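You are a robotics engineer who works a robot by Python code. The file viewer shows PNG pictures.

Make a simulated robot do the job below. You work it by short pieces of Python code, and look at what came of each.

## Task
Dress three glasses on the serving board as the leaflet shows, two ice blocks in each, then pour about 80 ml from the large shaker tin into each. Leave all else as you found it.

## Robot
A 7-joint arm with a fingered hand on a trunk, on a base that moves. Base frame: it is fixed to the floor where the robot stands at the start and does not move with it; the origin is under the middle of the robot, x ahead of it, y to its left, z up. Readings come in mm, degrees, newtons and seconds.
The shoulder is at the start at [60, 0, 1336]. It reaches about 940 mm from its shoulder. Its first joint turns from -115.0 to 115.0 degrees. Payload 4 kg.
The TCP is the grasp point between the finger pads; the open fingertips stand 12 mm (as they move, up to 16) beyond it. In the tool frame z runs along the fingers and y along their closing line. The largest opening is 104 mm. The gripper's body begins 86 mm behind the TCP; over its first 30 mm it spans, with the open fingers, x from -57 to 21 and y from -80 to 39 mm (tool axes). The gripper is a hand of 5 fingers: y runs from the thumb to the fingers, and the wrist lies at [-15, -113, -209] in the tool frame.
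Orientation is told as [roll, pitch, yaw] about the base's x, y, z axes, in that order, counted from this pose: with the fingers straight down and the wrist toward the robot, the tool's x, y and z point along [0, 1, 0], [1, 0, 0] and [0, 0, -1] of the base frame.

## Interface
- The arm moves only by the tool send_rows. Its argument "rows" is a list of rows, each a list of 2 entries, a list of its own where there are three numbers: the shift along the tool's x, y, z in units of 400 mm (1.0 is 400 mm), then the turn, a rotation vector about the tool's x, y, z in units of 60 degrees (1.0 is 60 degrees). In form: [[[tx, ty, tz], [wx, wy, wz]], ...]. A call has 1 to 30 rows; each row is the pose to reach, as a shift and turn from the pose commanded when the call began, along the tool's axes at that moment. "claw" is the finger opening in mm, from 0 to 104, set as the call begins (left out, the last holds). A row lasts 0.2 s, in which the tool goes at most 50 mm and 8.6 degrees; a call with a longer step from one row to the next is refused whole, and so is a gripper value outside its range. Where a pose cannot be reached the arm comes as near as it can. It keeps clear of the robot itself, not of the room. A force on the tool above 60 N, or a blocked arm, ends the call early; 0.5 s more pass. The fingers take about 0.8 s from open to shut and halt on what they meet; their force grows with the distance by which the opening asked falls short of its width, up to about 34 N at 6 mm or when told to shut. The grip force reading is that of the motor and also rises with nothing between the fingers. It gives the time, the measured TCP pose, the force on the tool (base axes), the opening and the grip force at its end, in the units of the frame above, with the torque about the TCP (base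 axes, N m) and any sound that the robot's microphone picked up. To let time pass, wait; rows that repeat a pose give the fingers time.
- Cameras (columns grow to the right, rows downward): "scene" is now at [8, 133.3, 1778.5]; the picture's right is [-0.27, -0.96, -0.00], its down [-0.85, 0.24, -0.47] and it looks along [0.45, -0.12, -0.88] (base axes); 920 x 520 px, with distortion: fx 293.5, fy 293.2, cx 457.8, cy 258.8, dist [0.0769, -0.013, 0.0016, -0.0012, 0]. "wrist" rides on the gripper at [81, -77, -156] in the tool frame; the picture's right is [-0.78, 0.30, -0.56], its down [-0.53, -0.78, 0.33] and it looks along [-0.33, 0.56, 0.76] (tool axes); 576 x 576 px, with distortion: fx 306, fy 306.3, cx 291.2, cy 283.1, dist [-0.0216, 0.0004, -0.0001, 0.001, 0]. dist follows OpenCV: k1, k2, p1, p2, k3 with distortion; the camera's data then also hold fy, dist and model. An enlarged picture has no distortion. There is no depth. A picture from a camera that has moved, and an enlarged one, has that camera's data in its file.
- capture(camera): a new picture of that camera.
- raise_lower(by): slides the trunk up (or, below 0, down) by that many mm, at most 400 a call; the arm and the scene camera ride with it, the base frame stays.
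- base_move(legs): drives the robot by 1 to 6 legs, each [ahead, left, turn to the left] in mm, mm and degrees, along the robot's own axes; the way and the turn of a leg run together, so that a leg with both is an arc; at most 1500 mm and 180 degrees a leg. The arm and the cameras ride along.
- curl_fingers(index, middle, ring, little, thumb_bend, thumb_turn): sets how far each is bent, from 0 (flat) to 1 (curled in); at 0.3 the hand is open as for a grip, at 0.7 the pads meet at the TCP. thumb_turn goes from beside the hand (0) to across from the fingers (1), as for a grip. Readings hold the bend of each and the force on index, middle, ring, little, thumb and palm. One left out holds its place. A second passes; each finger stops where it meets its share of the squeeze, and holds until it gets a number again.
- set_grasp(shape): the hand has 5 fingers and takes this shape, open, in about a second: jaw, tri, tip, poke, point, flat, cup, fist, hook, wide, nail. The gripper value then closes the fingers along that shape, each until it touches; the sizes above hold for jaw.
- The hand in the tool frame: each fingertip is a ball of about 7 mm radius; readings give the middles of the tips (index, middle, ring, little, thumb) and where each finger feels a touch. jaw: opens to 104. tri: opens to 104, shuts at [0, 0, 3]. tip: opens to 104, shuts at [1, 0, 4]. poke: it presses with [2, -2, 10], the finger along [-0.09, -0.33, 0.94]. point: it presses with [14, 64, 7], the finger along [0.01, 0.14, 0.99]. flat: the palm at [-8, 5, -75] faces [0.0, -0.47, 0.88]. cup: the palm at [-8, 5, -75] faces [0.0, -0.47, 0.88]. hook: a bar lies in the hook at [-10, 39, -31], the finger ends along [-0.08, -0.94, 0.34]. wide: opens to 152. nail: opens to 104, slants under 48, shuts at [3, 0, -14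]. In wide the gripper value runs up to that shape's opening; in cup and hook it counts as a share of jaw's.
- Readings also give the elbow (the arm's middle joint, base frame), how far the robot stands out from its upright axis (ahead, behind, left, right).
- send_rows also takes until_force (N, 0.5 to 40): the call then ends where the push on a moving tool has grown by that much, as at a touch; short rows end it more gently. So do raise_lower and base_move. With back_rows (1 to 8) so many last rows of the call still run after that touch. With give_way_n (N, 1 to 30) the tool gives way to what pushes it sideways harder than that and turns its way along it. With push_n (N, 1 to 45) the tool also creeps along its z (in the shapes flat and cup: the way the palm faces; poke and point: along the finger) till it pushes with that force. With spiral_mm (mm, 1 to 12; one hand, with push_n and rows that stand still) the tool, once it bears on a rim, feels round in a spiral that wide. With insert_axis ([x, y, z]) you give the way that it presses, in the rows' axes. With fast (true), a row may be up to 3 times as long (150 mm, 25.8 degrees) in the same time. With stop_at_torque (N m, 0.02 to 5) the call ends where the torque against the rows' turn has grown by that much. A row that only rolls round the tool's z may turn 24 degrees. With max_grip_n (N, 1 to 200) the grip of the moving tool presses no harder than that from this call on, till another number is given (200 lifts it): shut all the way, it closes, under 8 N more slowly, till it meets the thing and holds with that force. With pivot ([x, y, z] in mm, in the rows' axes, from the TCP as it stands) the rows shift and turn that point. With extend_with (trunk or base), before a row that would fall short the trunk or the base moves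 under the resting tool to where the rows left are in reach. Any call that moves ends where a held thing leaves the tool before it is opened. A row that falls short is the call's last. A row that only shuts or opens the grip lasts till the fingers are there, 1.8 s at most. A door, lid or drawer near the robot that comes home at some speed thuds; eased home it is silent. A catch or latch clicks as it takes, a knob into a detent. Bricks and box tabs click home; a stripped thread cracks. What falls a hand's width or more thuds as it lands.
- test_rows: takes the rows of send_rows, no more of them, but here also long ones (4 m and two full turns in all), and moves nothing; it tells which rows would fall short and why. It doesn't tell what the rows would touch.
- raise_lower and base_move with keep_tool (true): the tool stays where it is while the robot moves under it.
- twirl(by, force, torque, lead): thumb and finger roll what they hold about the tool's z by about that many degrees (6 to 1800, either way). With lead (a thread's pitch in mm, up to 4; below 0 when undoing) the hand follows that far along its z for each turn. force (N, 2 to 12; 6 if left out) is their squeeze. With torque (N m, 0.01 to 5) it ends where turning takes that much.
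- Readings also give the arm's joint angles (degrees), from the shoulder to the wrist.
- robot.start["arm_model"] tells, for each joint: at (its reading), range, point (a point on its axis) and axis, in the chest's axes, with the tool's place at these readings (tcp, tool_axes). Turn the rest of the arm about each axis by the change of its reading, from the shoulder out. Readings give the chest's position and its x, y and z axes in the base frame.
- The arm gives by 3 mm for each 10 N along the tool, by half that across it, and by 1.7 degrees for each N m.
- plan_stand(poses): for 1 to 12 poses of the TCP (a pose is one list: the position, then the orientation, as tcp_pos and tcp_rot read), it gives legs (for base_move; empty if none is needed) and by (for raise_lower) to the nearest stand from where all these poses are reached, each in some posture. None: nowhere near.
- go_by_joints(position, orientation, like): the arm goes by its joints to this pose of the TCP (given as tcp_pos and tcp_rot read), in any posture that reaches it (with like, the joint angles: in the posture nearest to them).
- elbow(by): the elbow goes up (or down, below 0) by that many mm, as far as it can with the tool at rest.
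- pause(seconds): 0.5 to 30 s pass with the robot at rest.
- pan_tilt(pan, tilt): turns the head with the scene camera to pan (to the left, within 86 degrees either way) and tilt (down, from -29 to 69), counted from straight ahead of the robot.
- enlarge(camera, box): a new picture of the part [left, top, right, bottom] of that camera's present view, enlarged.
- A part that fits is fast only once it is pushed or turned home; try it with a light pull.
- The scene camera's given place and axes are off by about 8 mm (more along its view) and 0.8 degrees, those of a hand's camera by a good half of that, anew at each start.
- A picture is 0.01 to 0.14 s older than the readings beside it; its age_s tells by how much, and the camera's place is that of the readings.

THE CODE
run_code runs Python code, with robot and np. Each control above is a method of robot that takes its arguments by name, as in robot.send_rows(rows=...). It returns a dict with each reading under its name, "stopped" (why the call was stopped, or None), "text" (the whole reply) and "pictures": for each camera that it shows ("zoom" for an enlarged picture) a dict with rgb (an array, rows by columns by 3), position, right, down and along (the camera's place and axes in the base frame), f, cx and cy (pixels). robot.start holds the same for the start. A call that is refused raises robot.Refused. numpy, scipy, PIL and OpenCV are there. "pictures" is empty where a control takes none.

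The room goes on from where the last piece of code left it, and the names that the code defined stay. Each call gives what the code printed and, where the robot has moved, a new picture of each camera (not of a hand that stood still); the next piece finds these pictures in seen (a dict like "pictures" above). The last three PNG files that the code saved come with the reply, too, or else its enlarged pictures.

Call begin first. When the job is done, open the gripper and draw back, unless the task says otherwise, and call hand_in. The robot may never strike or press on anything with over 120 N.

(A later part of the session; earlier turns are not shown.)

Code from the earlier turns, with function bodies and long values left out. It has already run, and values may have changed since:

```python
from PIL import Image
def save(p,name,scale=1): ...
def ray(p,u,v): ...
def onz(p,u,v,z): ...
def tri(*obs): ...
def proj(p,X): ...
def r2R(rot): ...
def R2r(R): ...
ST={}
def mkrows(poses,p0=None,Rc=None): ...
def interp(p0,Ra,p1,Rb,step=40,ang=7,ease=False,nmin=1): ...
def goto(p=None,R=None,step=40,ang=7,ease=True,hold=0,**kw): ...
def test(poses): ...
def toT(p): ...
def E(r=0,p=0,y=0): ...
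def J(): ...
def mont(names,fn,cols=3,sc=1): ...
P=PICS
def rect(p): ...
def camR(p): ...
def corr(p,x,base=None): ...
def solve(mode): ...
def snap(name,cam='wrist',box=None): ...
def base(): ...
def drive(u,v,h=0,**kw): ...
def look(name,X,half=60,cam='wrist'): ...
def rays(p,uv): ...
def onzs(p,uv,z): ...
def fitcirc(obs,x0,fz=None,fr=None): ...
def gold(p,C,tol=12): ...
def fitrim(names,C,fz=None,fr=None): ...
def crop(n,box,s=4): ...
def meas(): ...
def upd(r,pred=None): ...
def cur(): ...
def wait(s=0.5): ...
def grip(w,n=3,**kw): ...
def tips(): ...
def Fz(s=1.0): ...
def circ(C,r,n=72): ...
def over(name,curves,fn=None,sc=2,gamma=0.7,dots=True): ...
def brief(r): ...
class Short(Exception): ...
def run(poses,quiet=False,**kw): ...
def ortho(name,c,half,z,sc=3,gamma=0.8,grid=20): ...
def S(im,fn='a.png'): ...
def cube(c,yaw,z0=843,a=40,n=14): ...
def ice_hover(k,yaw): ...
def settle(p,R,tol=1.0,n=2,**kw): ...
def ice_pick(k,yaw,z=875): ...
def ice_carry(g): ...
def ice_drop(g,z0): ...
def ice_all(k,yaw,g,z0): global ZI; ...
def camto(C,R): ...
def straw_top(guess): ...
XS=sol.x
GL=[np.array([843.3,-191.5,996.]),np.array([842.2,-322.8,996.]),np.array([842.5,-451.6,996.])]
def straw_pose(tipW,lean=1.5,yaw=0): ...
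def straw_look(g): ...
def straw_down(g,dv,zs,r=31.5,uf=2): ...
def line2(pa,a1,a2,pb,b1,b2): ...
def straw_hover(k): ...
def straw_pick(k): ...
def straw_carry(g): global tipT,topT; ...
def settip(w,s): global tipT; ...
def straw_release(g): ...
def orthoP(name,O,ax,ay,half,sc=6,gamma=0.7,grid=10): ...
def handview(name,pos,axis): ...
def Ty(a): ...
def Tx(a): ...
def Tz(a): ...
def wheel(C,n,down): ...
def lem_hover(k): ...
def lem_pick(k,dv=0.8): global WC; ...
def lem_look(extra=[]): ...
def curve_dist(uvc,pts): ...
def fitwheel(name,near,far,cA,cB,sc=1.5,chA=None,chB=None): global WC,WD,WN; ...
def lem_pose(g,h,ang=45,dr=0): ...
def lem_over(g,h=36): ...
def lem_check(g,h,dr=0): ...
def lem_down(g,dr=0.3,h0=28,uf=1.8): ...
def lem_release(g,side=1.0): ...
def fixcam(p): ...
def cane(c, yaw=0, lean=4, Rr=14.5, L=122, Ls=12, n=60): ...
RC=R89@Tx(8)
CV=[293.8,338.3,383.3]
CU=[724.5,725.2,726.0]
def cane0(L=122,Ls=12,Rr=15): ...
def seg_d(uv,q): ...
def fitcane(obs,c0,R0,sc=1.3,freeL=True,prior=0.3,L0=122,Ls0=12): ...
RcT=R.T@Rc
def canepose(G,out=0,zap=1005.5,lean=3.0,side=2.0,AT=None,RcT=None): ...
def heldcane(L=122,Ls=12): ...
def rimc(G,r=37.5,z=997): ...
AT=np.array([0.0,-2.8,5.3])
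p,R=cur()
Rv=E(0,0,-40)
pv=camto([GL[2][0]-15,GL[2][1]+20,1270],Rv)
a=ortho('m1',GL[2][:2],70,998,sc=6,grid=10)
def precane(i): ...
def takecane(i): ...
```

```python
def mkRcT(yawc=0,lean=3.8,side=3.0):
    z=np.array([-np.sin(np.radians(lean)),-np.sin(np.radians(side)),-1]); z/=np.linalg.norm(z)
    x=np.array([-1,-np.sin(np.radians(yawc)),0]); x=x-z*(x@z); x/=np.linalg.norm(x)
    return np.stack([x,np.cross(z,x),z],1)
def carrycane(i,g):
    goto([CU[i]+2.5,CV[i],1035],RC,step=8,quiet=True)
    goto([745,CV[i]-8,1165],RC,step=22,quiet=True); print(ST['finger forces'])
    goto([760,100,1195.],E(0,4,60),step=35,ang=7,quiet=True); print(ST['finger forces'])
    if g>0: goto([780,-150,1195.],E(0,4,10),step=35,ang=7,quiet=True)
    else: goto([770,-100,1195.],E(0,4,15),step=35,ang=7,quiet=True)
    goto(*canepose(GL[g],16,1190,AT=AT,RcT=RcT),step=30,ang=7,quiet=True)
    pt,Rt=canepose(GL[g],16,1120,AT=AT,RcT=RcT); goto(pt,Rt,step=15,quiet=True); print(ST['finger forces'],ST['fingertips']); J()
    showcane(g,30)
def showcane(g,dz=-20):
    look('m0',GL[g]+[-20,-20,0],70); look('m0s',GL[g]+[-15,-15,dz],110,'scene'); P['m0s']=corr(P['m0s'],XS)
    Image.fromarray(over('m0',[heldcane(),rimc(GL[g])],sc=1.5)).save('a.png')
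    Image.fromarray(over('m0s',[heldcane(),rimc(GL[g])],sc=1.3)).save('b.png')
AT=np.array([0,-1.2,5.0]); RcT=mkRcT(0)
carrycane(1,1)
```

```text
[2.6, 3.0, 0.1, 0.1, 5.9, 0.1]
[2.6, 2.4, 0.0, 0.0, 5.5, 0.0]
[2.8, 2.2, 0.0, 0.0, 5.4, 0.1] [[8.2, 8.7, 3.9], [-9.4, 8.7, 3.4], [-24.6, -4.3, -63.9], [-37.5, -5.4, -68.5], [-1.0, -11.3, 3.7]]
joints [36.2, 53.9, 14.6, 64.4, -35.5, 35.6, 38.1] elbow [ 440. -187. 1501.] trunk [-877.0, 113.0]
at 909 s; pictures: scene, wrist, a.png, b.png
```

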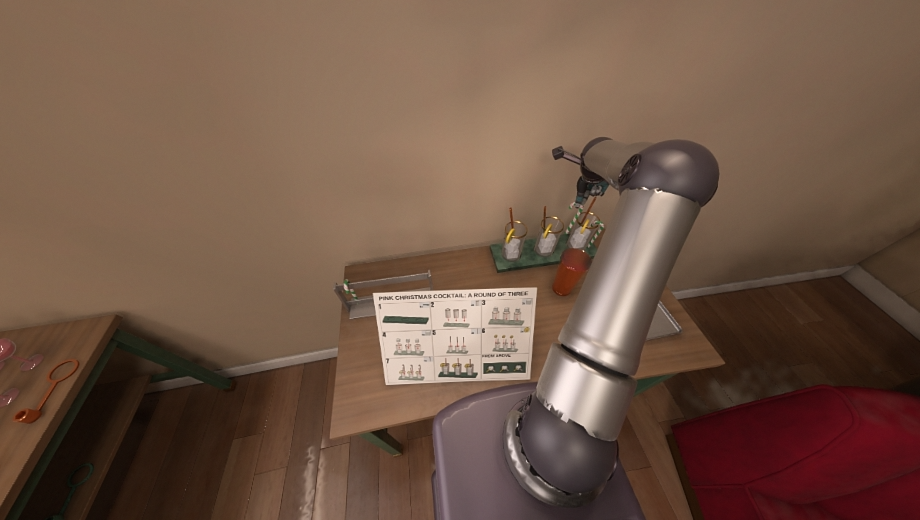

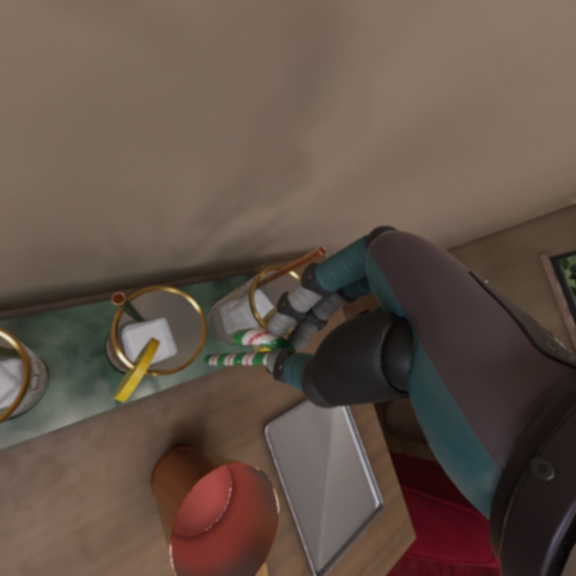

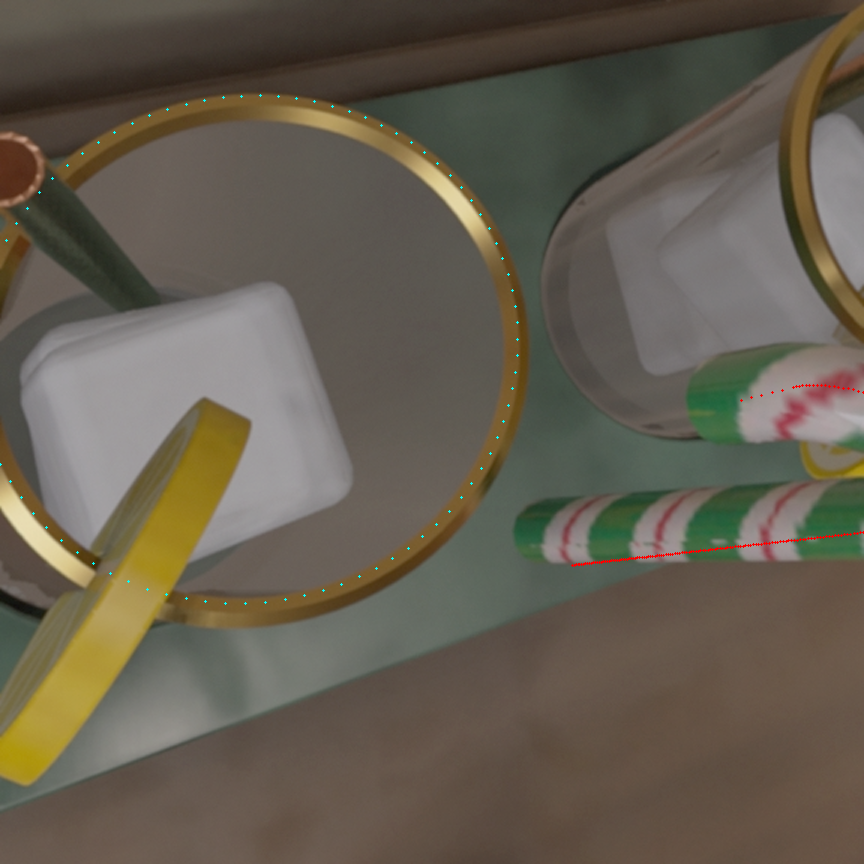

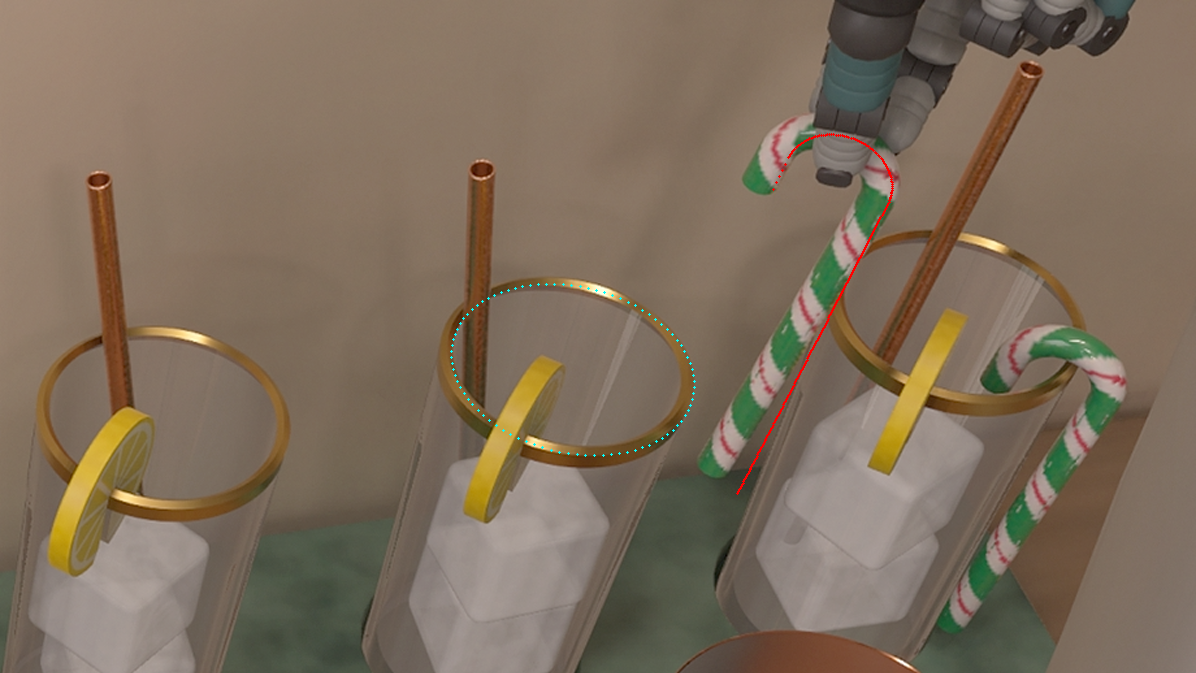

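```python
RcT=mkRcT(0,lean=6.6,side=3.0); AT=np.array([-0.3,-1.2,5.0])
GL[1]=np.array([843.8,-323.3,998.])
pt,Rt=canepose(GL[1],14,1080,side=1,AT=AT,RcT=RcT); goto(pt,Rt,step=12,quiet=True); print(R2r(Rt))
pt,Rt=canepose(GL[1],5,1032,side=1,AT=AT,RcT=RcT); goto(pt,Rt,step=10,quiet=True); settle(pt,Rt); print(ST['finger forces'],cur()[0]-pt)
showcane(1)
```

```text
[ -3.55638245   3.98822582 -45.24766825]
[2.6, 2.9, 0.1, 0.1, 5.4, 0.0] [ 0.22993578 -0.14972367  0.10068281]
at 913 s; pictures: scene, wrist, a.png, b.png
```

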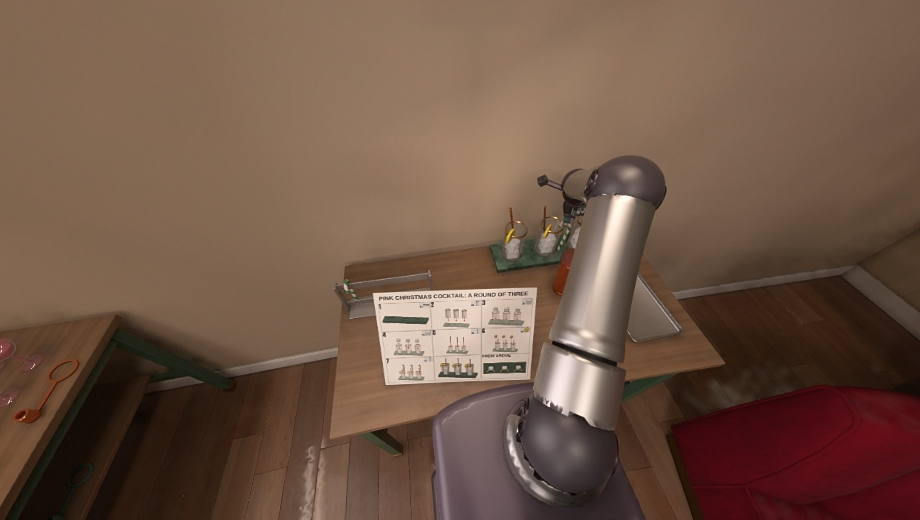

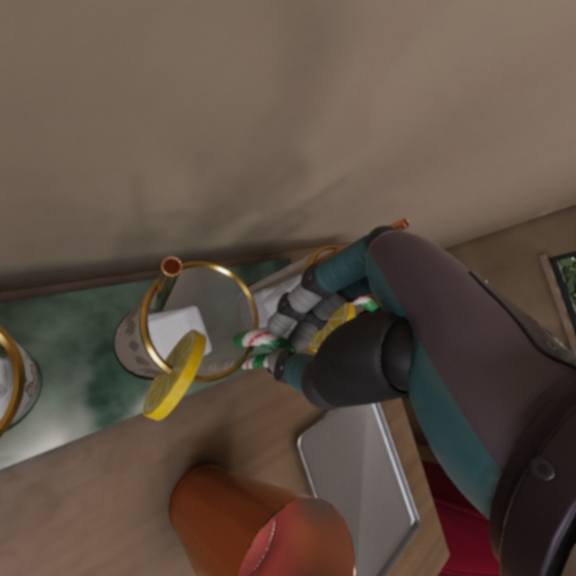

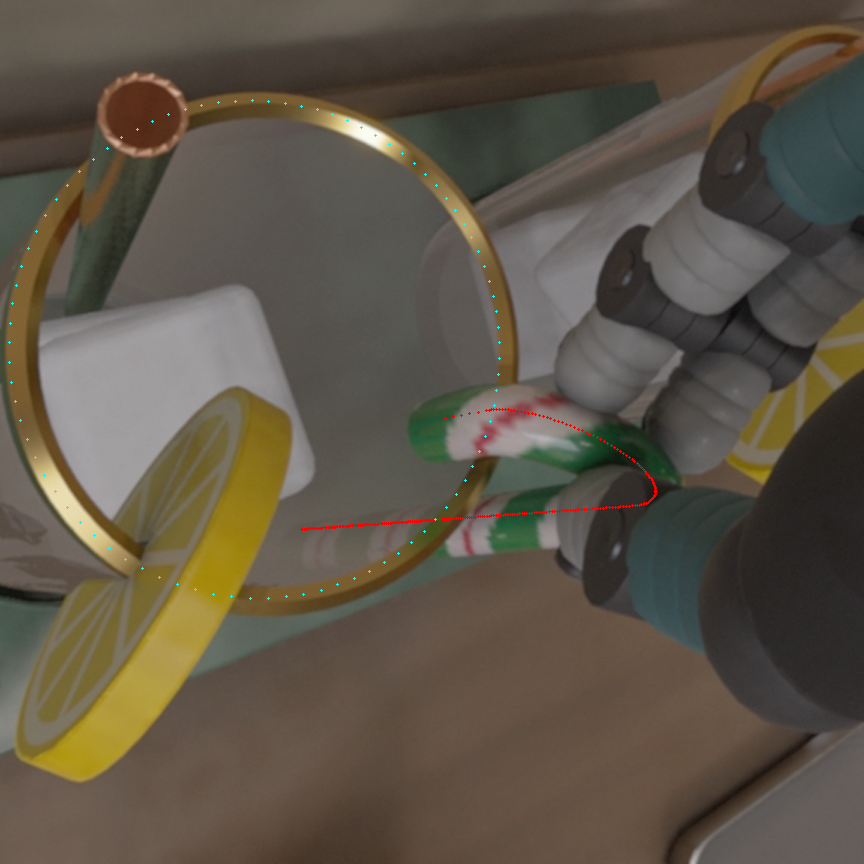

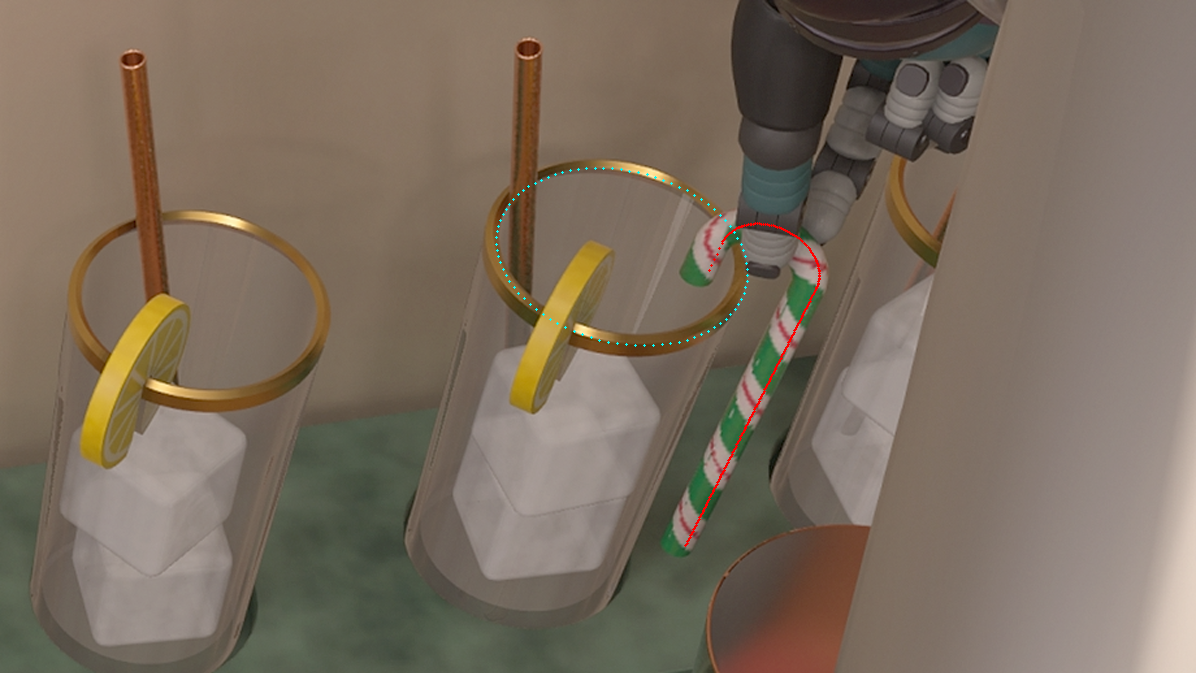

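```python
def dropcane(g,side=1):
    pt,Rt=canepose(GL[g],1.2,1006.8,side=side,AT=AT,RcT=RcT); r=goto(pt,Rt,step=5,until_force=2); settle(pt,Rt,tol=0.7); print(cur()[0]-pt,ST['finger forces']); print(tips().round(1))
    r=run([(pt,Rt),(pt+[0,0,0.7],Rt),(pt+[0,0,1.5],Rt),(pt+[0,0,2],Rt)],claw=20); print(ST['fingertips'],ST['finger forces'])
    wait(0.5); print(ST['finger forces'])
    r=goto(pt+[0,0,25],Rt,step=6)
    if r['stopped']: goto(pt+[0,0,25],Rt,step=6)
    wait(0.5); showcane(g,-30)
dropcane(1)
```

```text
pos [ 818.3 -350.3 1011.8] rot [ -3.6   4.1 -45.2] F [-0.5 -0.6 -0.9] w 3.5 ff 5.2  ['touch: [[7.1, 4.1, 5.2], [-6.9, 4.1, 5.9], -, -, [-0.1, -5.1, 4.4]]']
[-0.20984195  0.66398113 -0.03431719] [3.3, 2.2, 0.1, 0.0, 6.6, 0.0]
[[ 828.4 -350.7 1006.4]
 [ 816.9 -362.7 1007.4]
 [ 803.2 -365.4 1077. ]
 [ 793.7 -373.7 1082.5]
 [ 809.  -343.1 1008.7]]
pos [ 817.4 -351.3 1013.7] rot [ -3.5   3.9 -45.4] F [-0.9  0.1  0.7] w 20.9 ff 0.0  ['touch: [[10.4, 21.7, 11.6], -, -, -, -]']
[[8.8, 21.3, 3.4], [-9.5, 17.2, 4.8], [-25.7, -6.8, -55.6], [-37.3, -7.1, -64.0], [0.5, -18.3, 3.2]] [1.0, 0.1, 0.0, 0.0, 0.0, 0.0]
[2.1, 0.1, 0.0, 0.0, 0.0, 0.0]
pos [ 818.  -351.2 1035.8] rot [ -3.5   3.9 -45.4] F [ 0.2 -0.8 -0.3] w 18.5 ff 0.0
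at 920 s; pictures: scene, wrist, a.png, b.png
```

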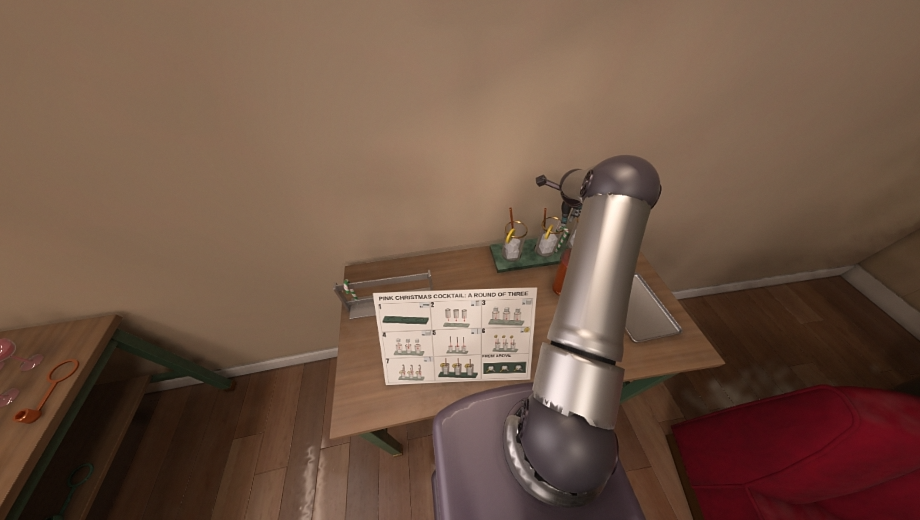

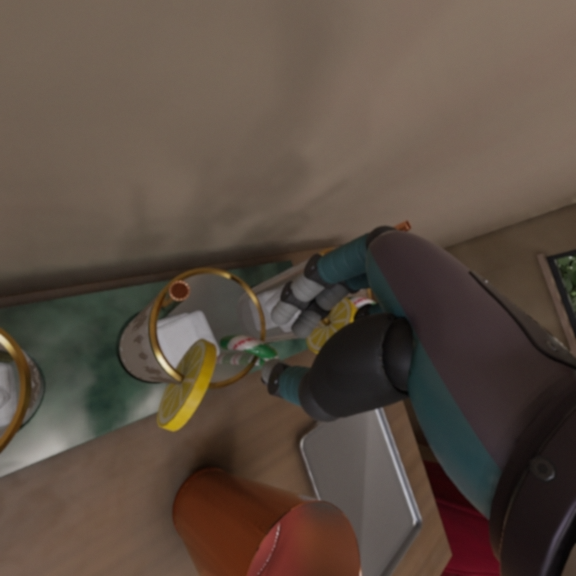

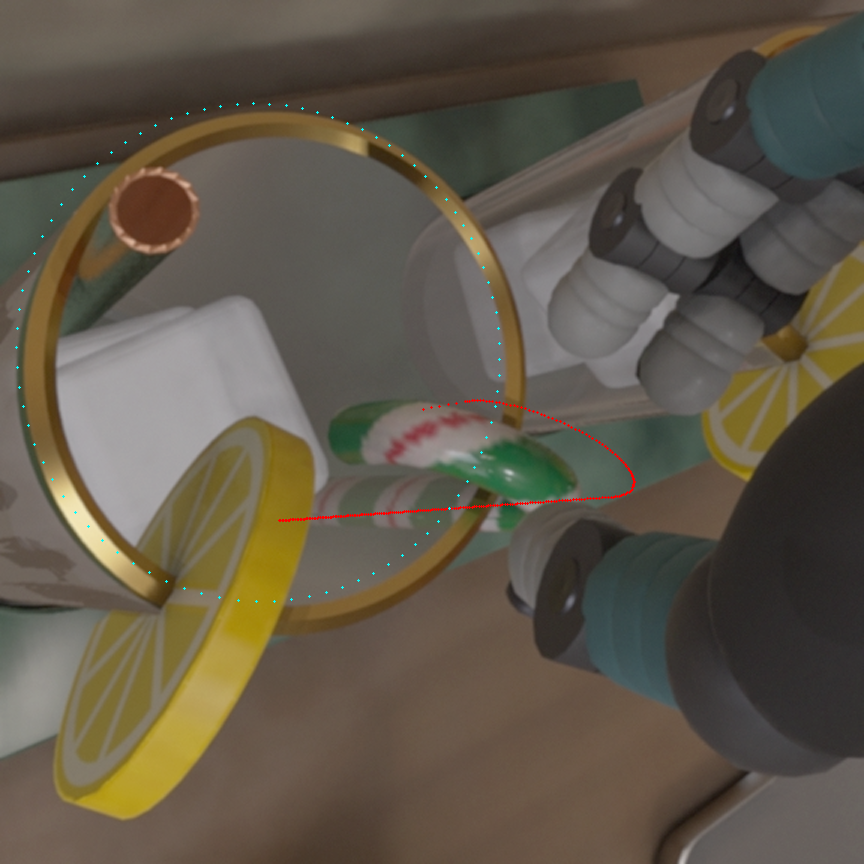

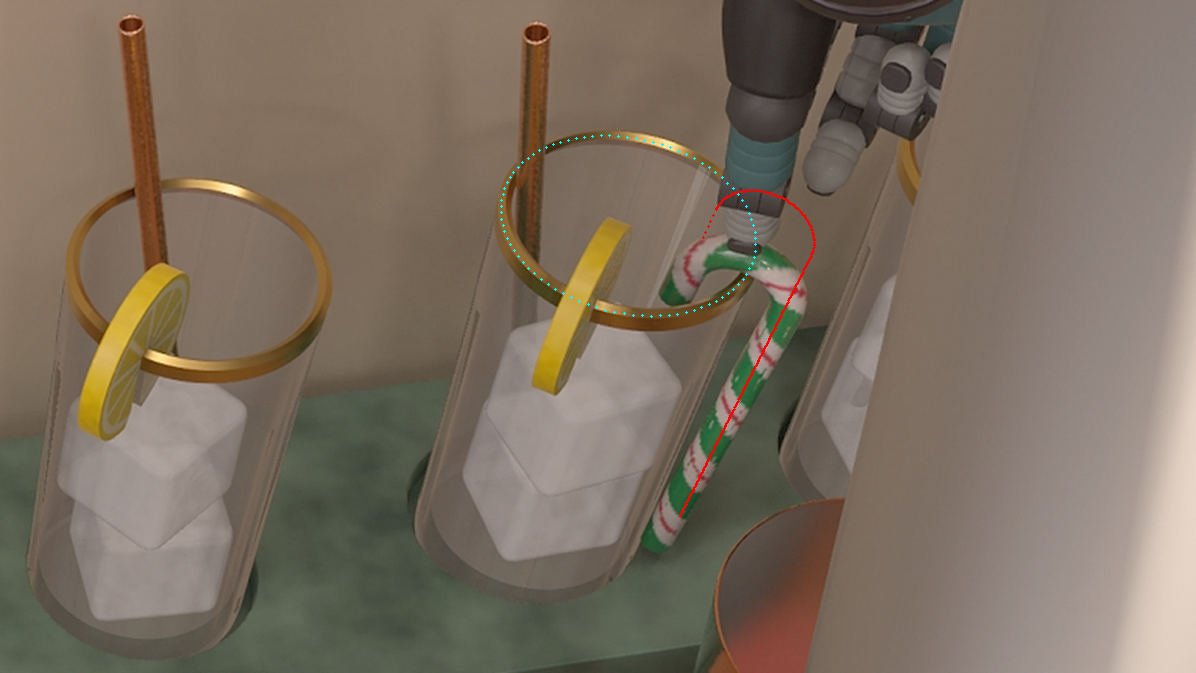

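```python
p,R=cur(); goto(p+[0,0,80],R,step=12,quiet=True,claw=24)
Rv=E(0,0,-35); pv=camto([GL[1][0]-10,GL[1][1]+15,1280],Rv)
goto(pv,Rv,quiet=True); wait(0.6); look('m1',GL[1]+[0,0,0],90)
Image.fromarray(ortho('m1',GL[1][:2],70,998,sc=6,grid=10)).save('b.png')
goto([790,-380,1175],E(0,4,-25),quiet=True)
goto([780,-150,1180],E(0,4,10),quiet=True); goto([760,100,1170],E(0,4,60),quiet=True)
precane(2)
```

```text
joints [-7.3, 79.8, 58.3, 56.7, -41.5, 47.3, -44.3] elbow [ 555.   24. 1360.] trunk [-877.0, 113.0]
[[ 716.3  401.4 1012. ]
 [ 734.9  401.  1011.5]
 [ 750.9  382.8 1073.4]
 [ 761.7  383.  1080.7]
 [ 725.4  363.9 1017.6]]
at 936 s; pictures: scene, wrist, b.png, a.png
```

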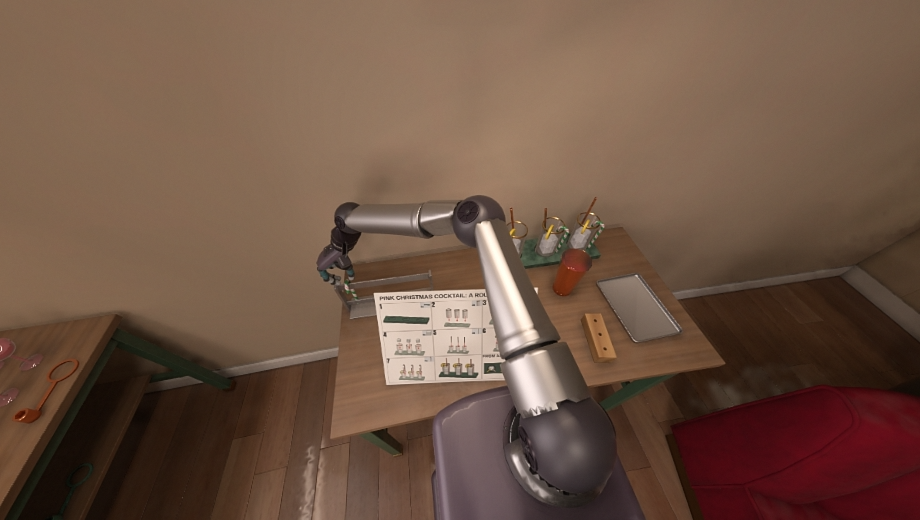

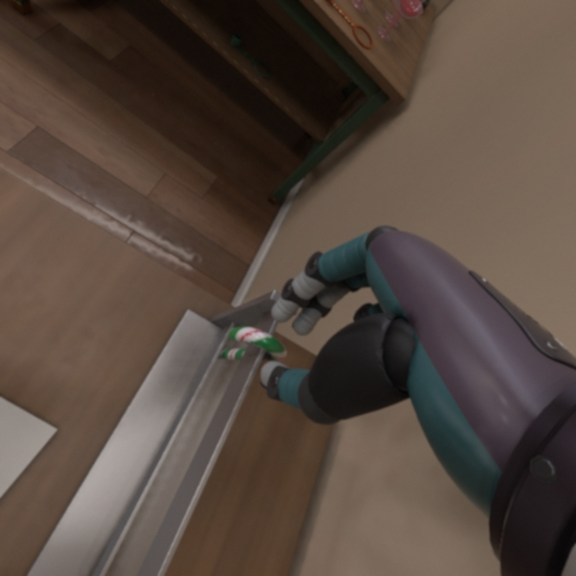

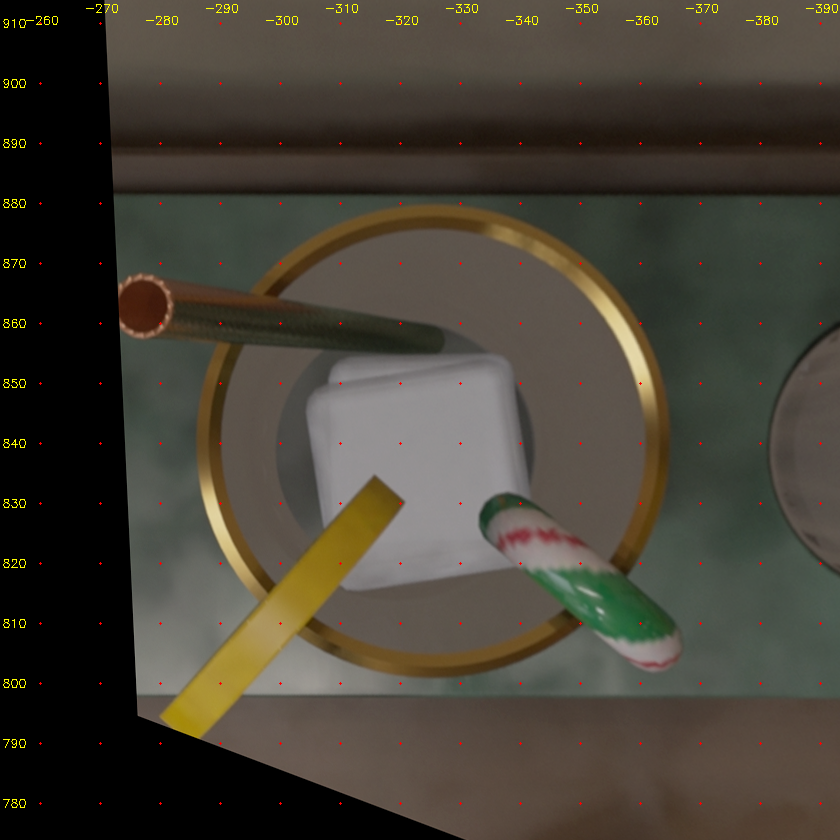

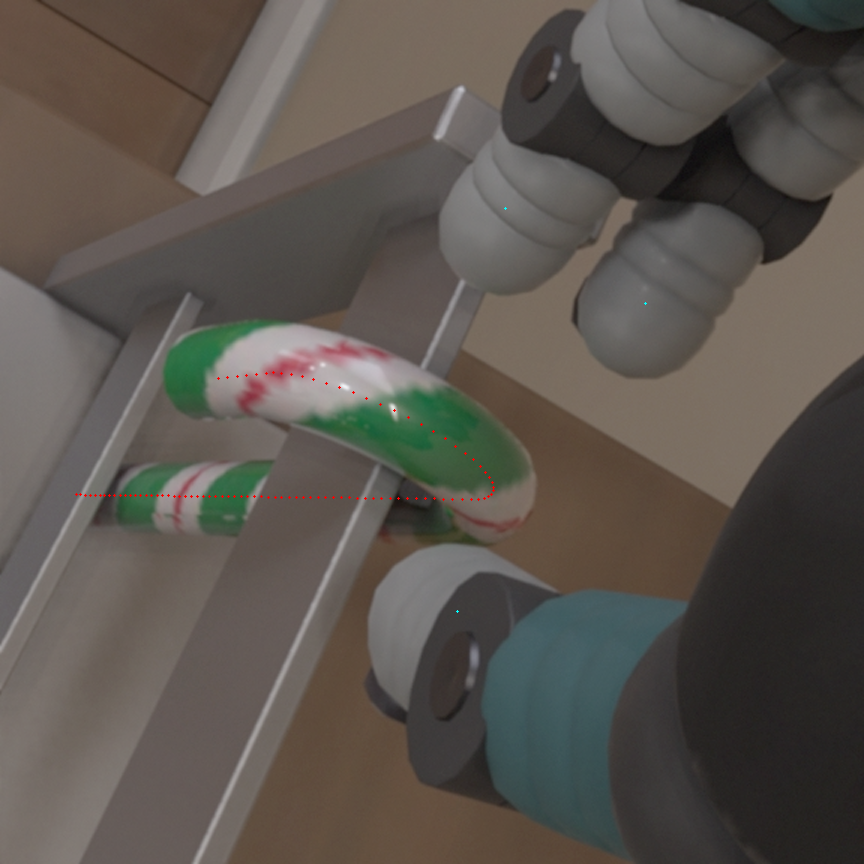

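```python
GL[1]=np.array([841.2,-325.3,998.])
for z in [993,995,997]: print(z,onz(P['n5'],437/1.5,137/1.5,z),onz(P['n5'],461/1.5,89/1.5,z))
print(tri((P['n5'],437/1.5,137/1.5),(P['n3f'],166,250)))
r=grip(15,3)
```

```text
993 [713.69746426 412.0855117  993.        ] [713.88514145 418.43920077 993.        ]
995 [712.97614897 411.22784229 995.        ] [713.16182231 417.51369224 995.        ]
997 [712.25483368 410.37017288 997.        ] [712.43850317 416.58818372 997.        ]
(array([715.8, 414.8, 987.9]), [0.5, 0.5])
pos [ 725.9  383.3 1018.2] rot [ 0.1  7.9 89.1] F [0.4 0.  0.3] w 12.8 ff 0.0  ['mean force: [-0.22, 0.11, 0.09]']
   tips [[9.3, 14.8, 4.0], [-9.0, 14.0, 3.8], [-25.0, -7.6, -54.9], [-35.7, -8.3, -62.1], [0.5, -14.3, 2.6]] ff [0.1, 0.0, 0.1, 0.1, 0.0, 0.0]
at 937 s; pictures: scene, wrist
```

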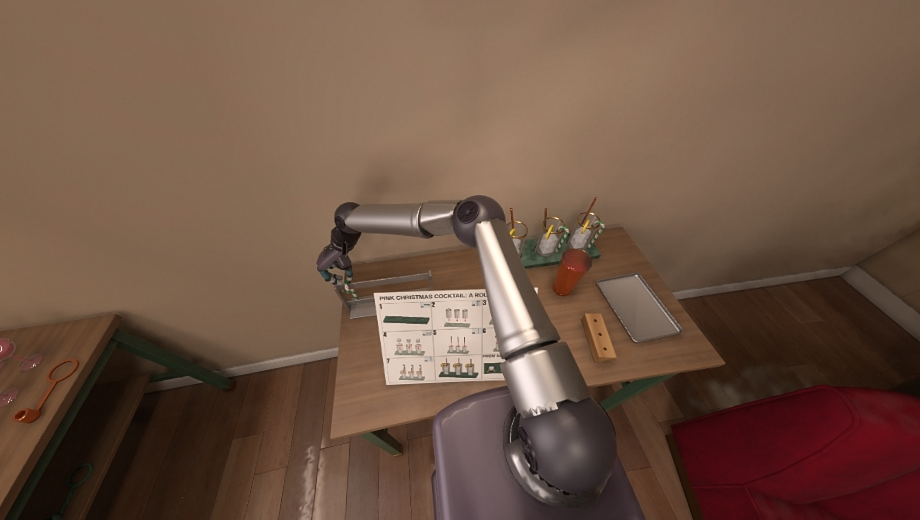

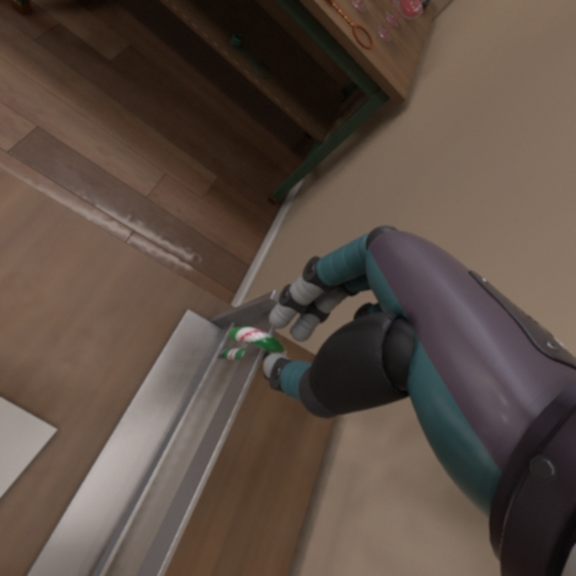

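```python
grip(17,2); takecane(2)
```

```text
pos [ 726.   383.3 1018.2] rot [ 0.2  7.9 89.1] F [-0.5  0.2  0.1] w 14.8 ff 0.1  ['mean force: [0.12, -0.11, 0.45]']
   tips [[8.9, 14.6, 3.9], [-9.1, 15.2, 3.8], [-25.0, -7.6, -54.9], [-35.7, -8.3, -62.1], [0.1, -16.0, 2.7]] ff [0.0, 0.0, 0.1, 0.0, 0.0, 0.1]
pos [725.9 383.6 999.4] rot [-0.1  8.  89. ] F [-1.2 -0.   1.6] w 14.8 ff 0.1  ['touch: [-, -, -, -, [3.1, -20.2, 12.0]]']
[0.0, 0.0, 0.0, 0.0, 0.6, 0.0]
pos [ 725.8  383.9 1000.4] rot [-0.3  8.1 89. ] F [-0.3 -0.5  3.3] w 2.3 ff 4.7  ['mean force: [0.12, -0.76, 2.6]', 'touch: [[8.8, 3.9, 5.9], [-8.6, 4.8, 6.7], -, -, [1.9, -6.8, 6.5]]']
   tips [[9.2, 8.8, 4.0], [-8.8, 8.7, 3.8], [-25.5, -7.0, -62.3], [-36.4, -8.4, -66.7], [-0.3, -11.0, 2.4]] ff [3.1, 2.7, 0.0, 0.0, 7.7, 0.1]
[[8.8, 3.9, 5.9], [-8.6, 4.8, 6.7], None, None, [1.9, -6.8, 6.5]]
pos [ 726.   383.4 1007.6] rot [ 0.1  8.  88.9] F [ 1.2  0.2 -0.4] w 2.2 ff 4.9  ['touch: [[7.6, 4.1, 5.4], [-7.5, 5.0, 6.2], -, -, [0.1, -4.9, 5.0]]']
[[8.6, 8.4, 4.6], [-8.9, 9.6, 4.0], [-25.3, -6.0, -64.0], [-37.1, -5.9, -69.0], [-0.3, -11.0, 2.4]] [3.0, 2.4, 0.0, 0.0, 5.7, 0.0] [[7.6, 4.1, 5.4], [-7.5, 5.0, 6.2], None, None, [0.1, -4.9, 5.0]]
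at 943 s; pictures: scene, wrist, a.png
```

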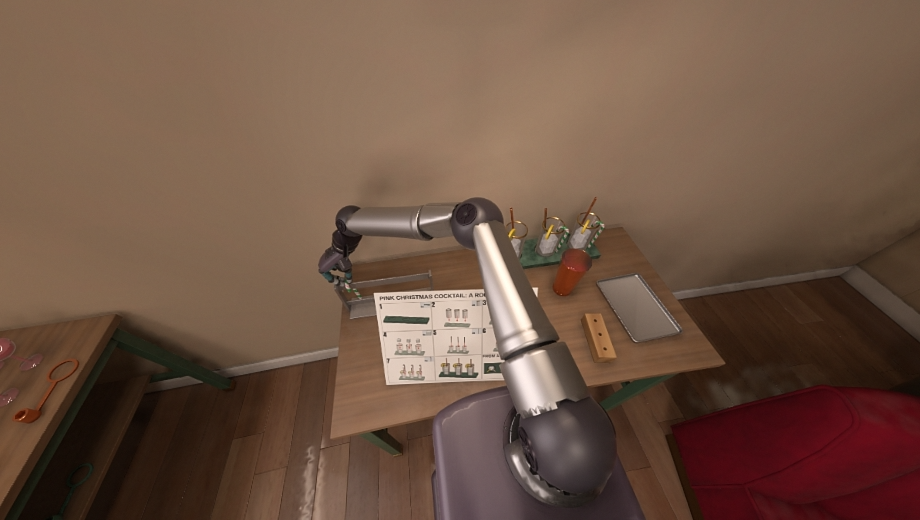

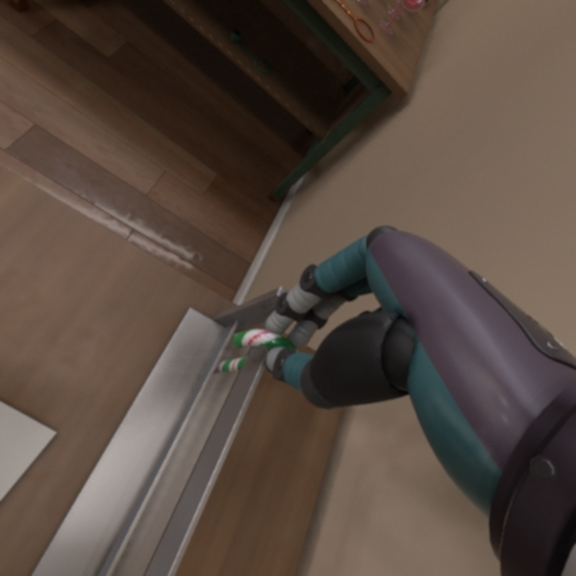

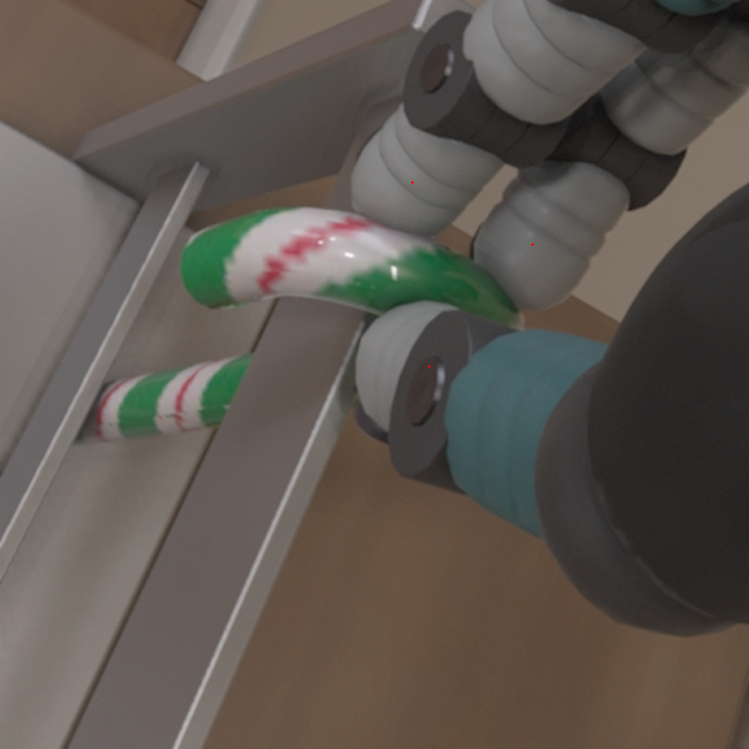

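```python
AT=np.array([0,-0.8,5.2]); RcT=mkRcT(-2,lean=5.5,side=1.0)
t=test([(np.array([745,375,1165.]),RC),(np.array([760,100,1195.]),E(0,4,60)),(np.array([770,-100,1195.]),E(0,4,15)),canepose(GL[0],16,1190,AT=AT,RcT=RcT),canepose(GL[0],0,AT=AT,RcT=RcT)]); print(t[:200])
if t.startswith('every'): carrycane(2,0)
```

```text
every row is in reach
fingertips at the last pose, as now bent (base frame): [[849.0, 143.0, 1003.0], [843.0, 126.0, 1005.0], [826.0, 119.0, 1074.0], [822.0, 108.0, 1080.0], [827.0, 143.0, 1007.0]]
[3.4, 2.0, 0.1, 0.0, 5.7, 0.0]
[3.3, 2.2, 0.0, 0.0, 5.4, 0.0]
[3.3, 2.1, 0.0, 0.0, 5.2, 0.1] [[8.6, 8.4, 4.6], [-8.6, 9.0, 4.1], [-24.4, -5.5, -64.3], [-37.1, -5.9, -69.0], [0.1, -10.0, 3.8]]
joints [18.5, 46.0, 5.5, 78.8, -43.4, 33.9, 62.7] elbow [ 449.  -98. 1540.] trunk [-877.0, 113.0]
at 958 s; pictures: scene, wrist, a.png, b.png
```

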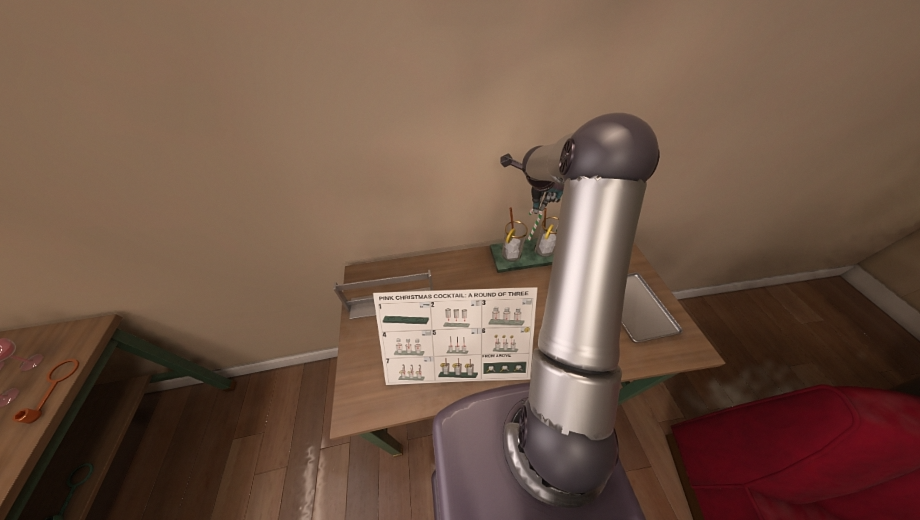

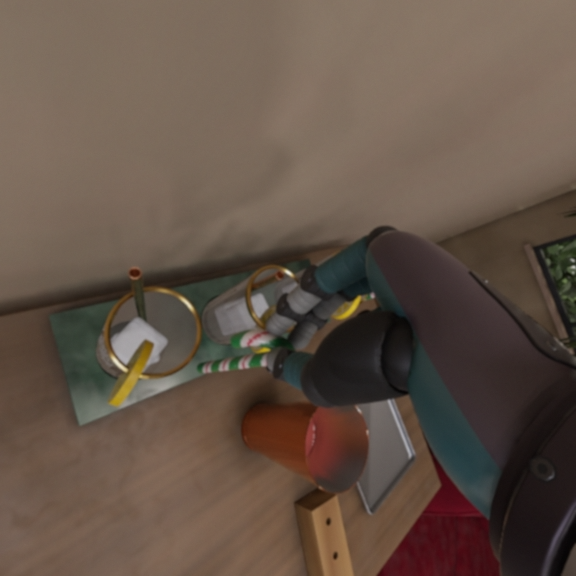

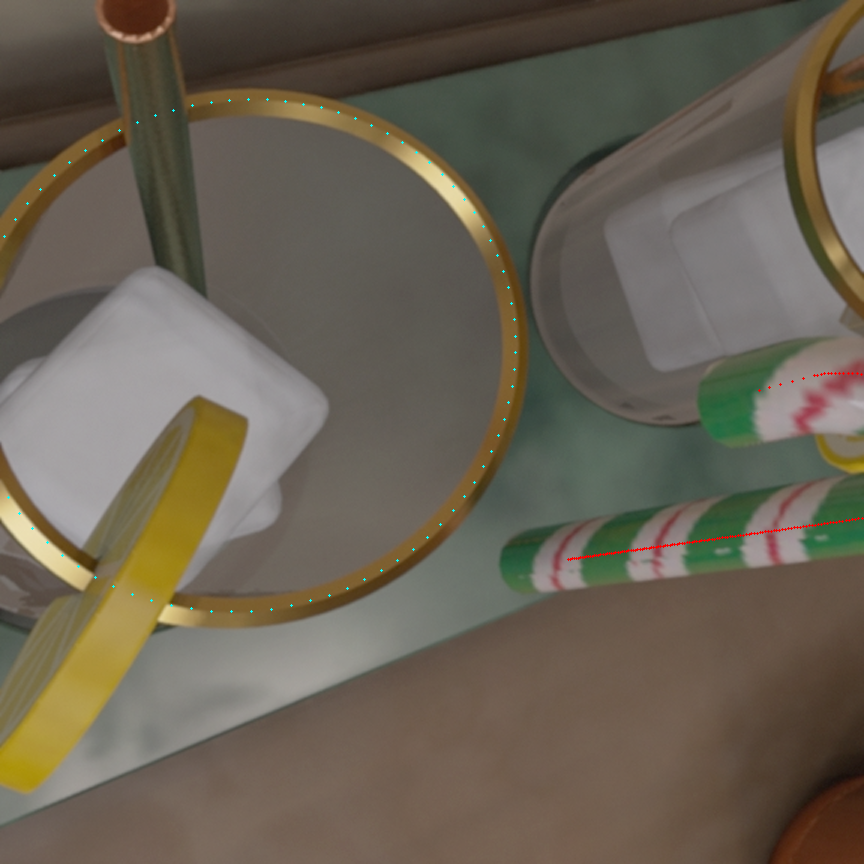

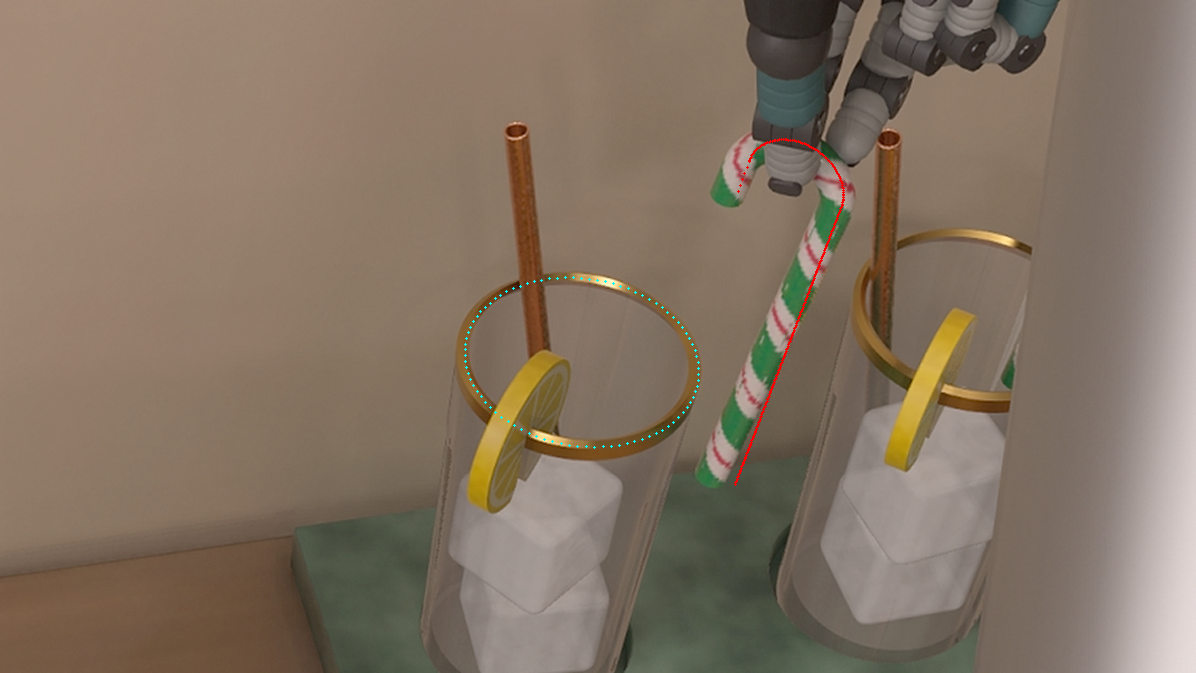

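```python
RcT=mkRcT(-2,lean=7.5,side=-1.0); AT=np.array([-0.5,-0.8,5.2])
GL[0]=np.array([845.3,-191.6,998.])
pt,Rt=canepose(GL[0],14,1080,side=2,AT=AT,RcT=RcT); goto(pt,Rt,step=12,quiet=True); print(R2r(Rt))
pt,Rt=canepose(GL[0],5,1032,side=2,AT=AT,RcT=RcT); goto(pt,Rt,step=10,quiet=True); settle(pt,Rt); print(ST['finger forces'],cur()[0]-pt)
showcane(0)
```

```text
[ -4.43810667   1.10261921 -47.09020193]
[3.2, 2.0, 0.1, 0.0, 5.1, 0.1] [ 0.2946305  -0.13980773  0.16678375]
at 961 s; pictures: scene, wrist, a.png, b.png
```

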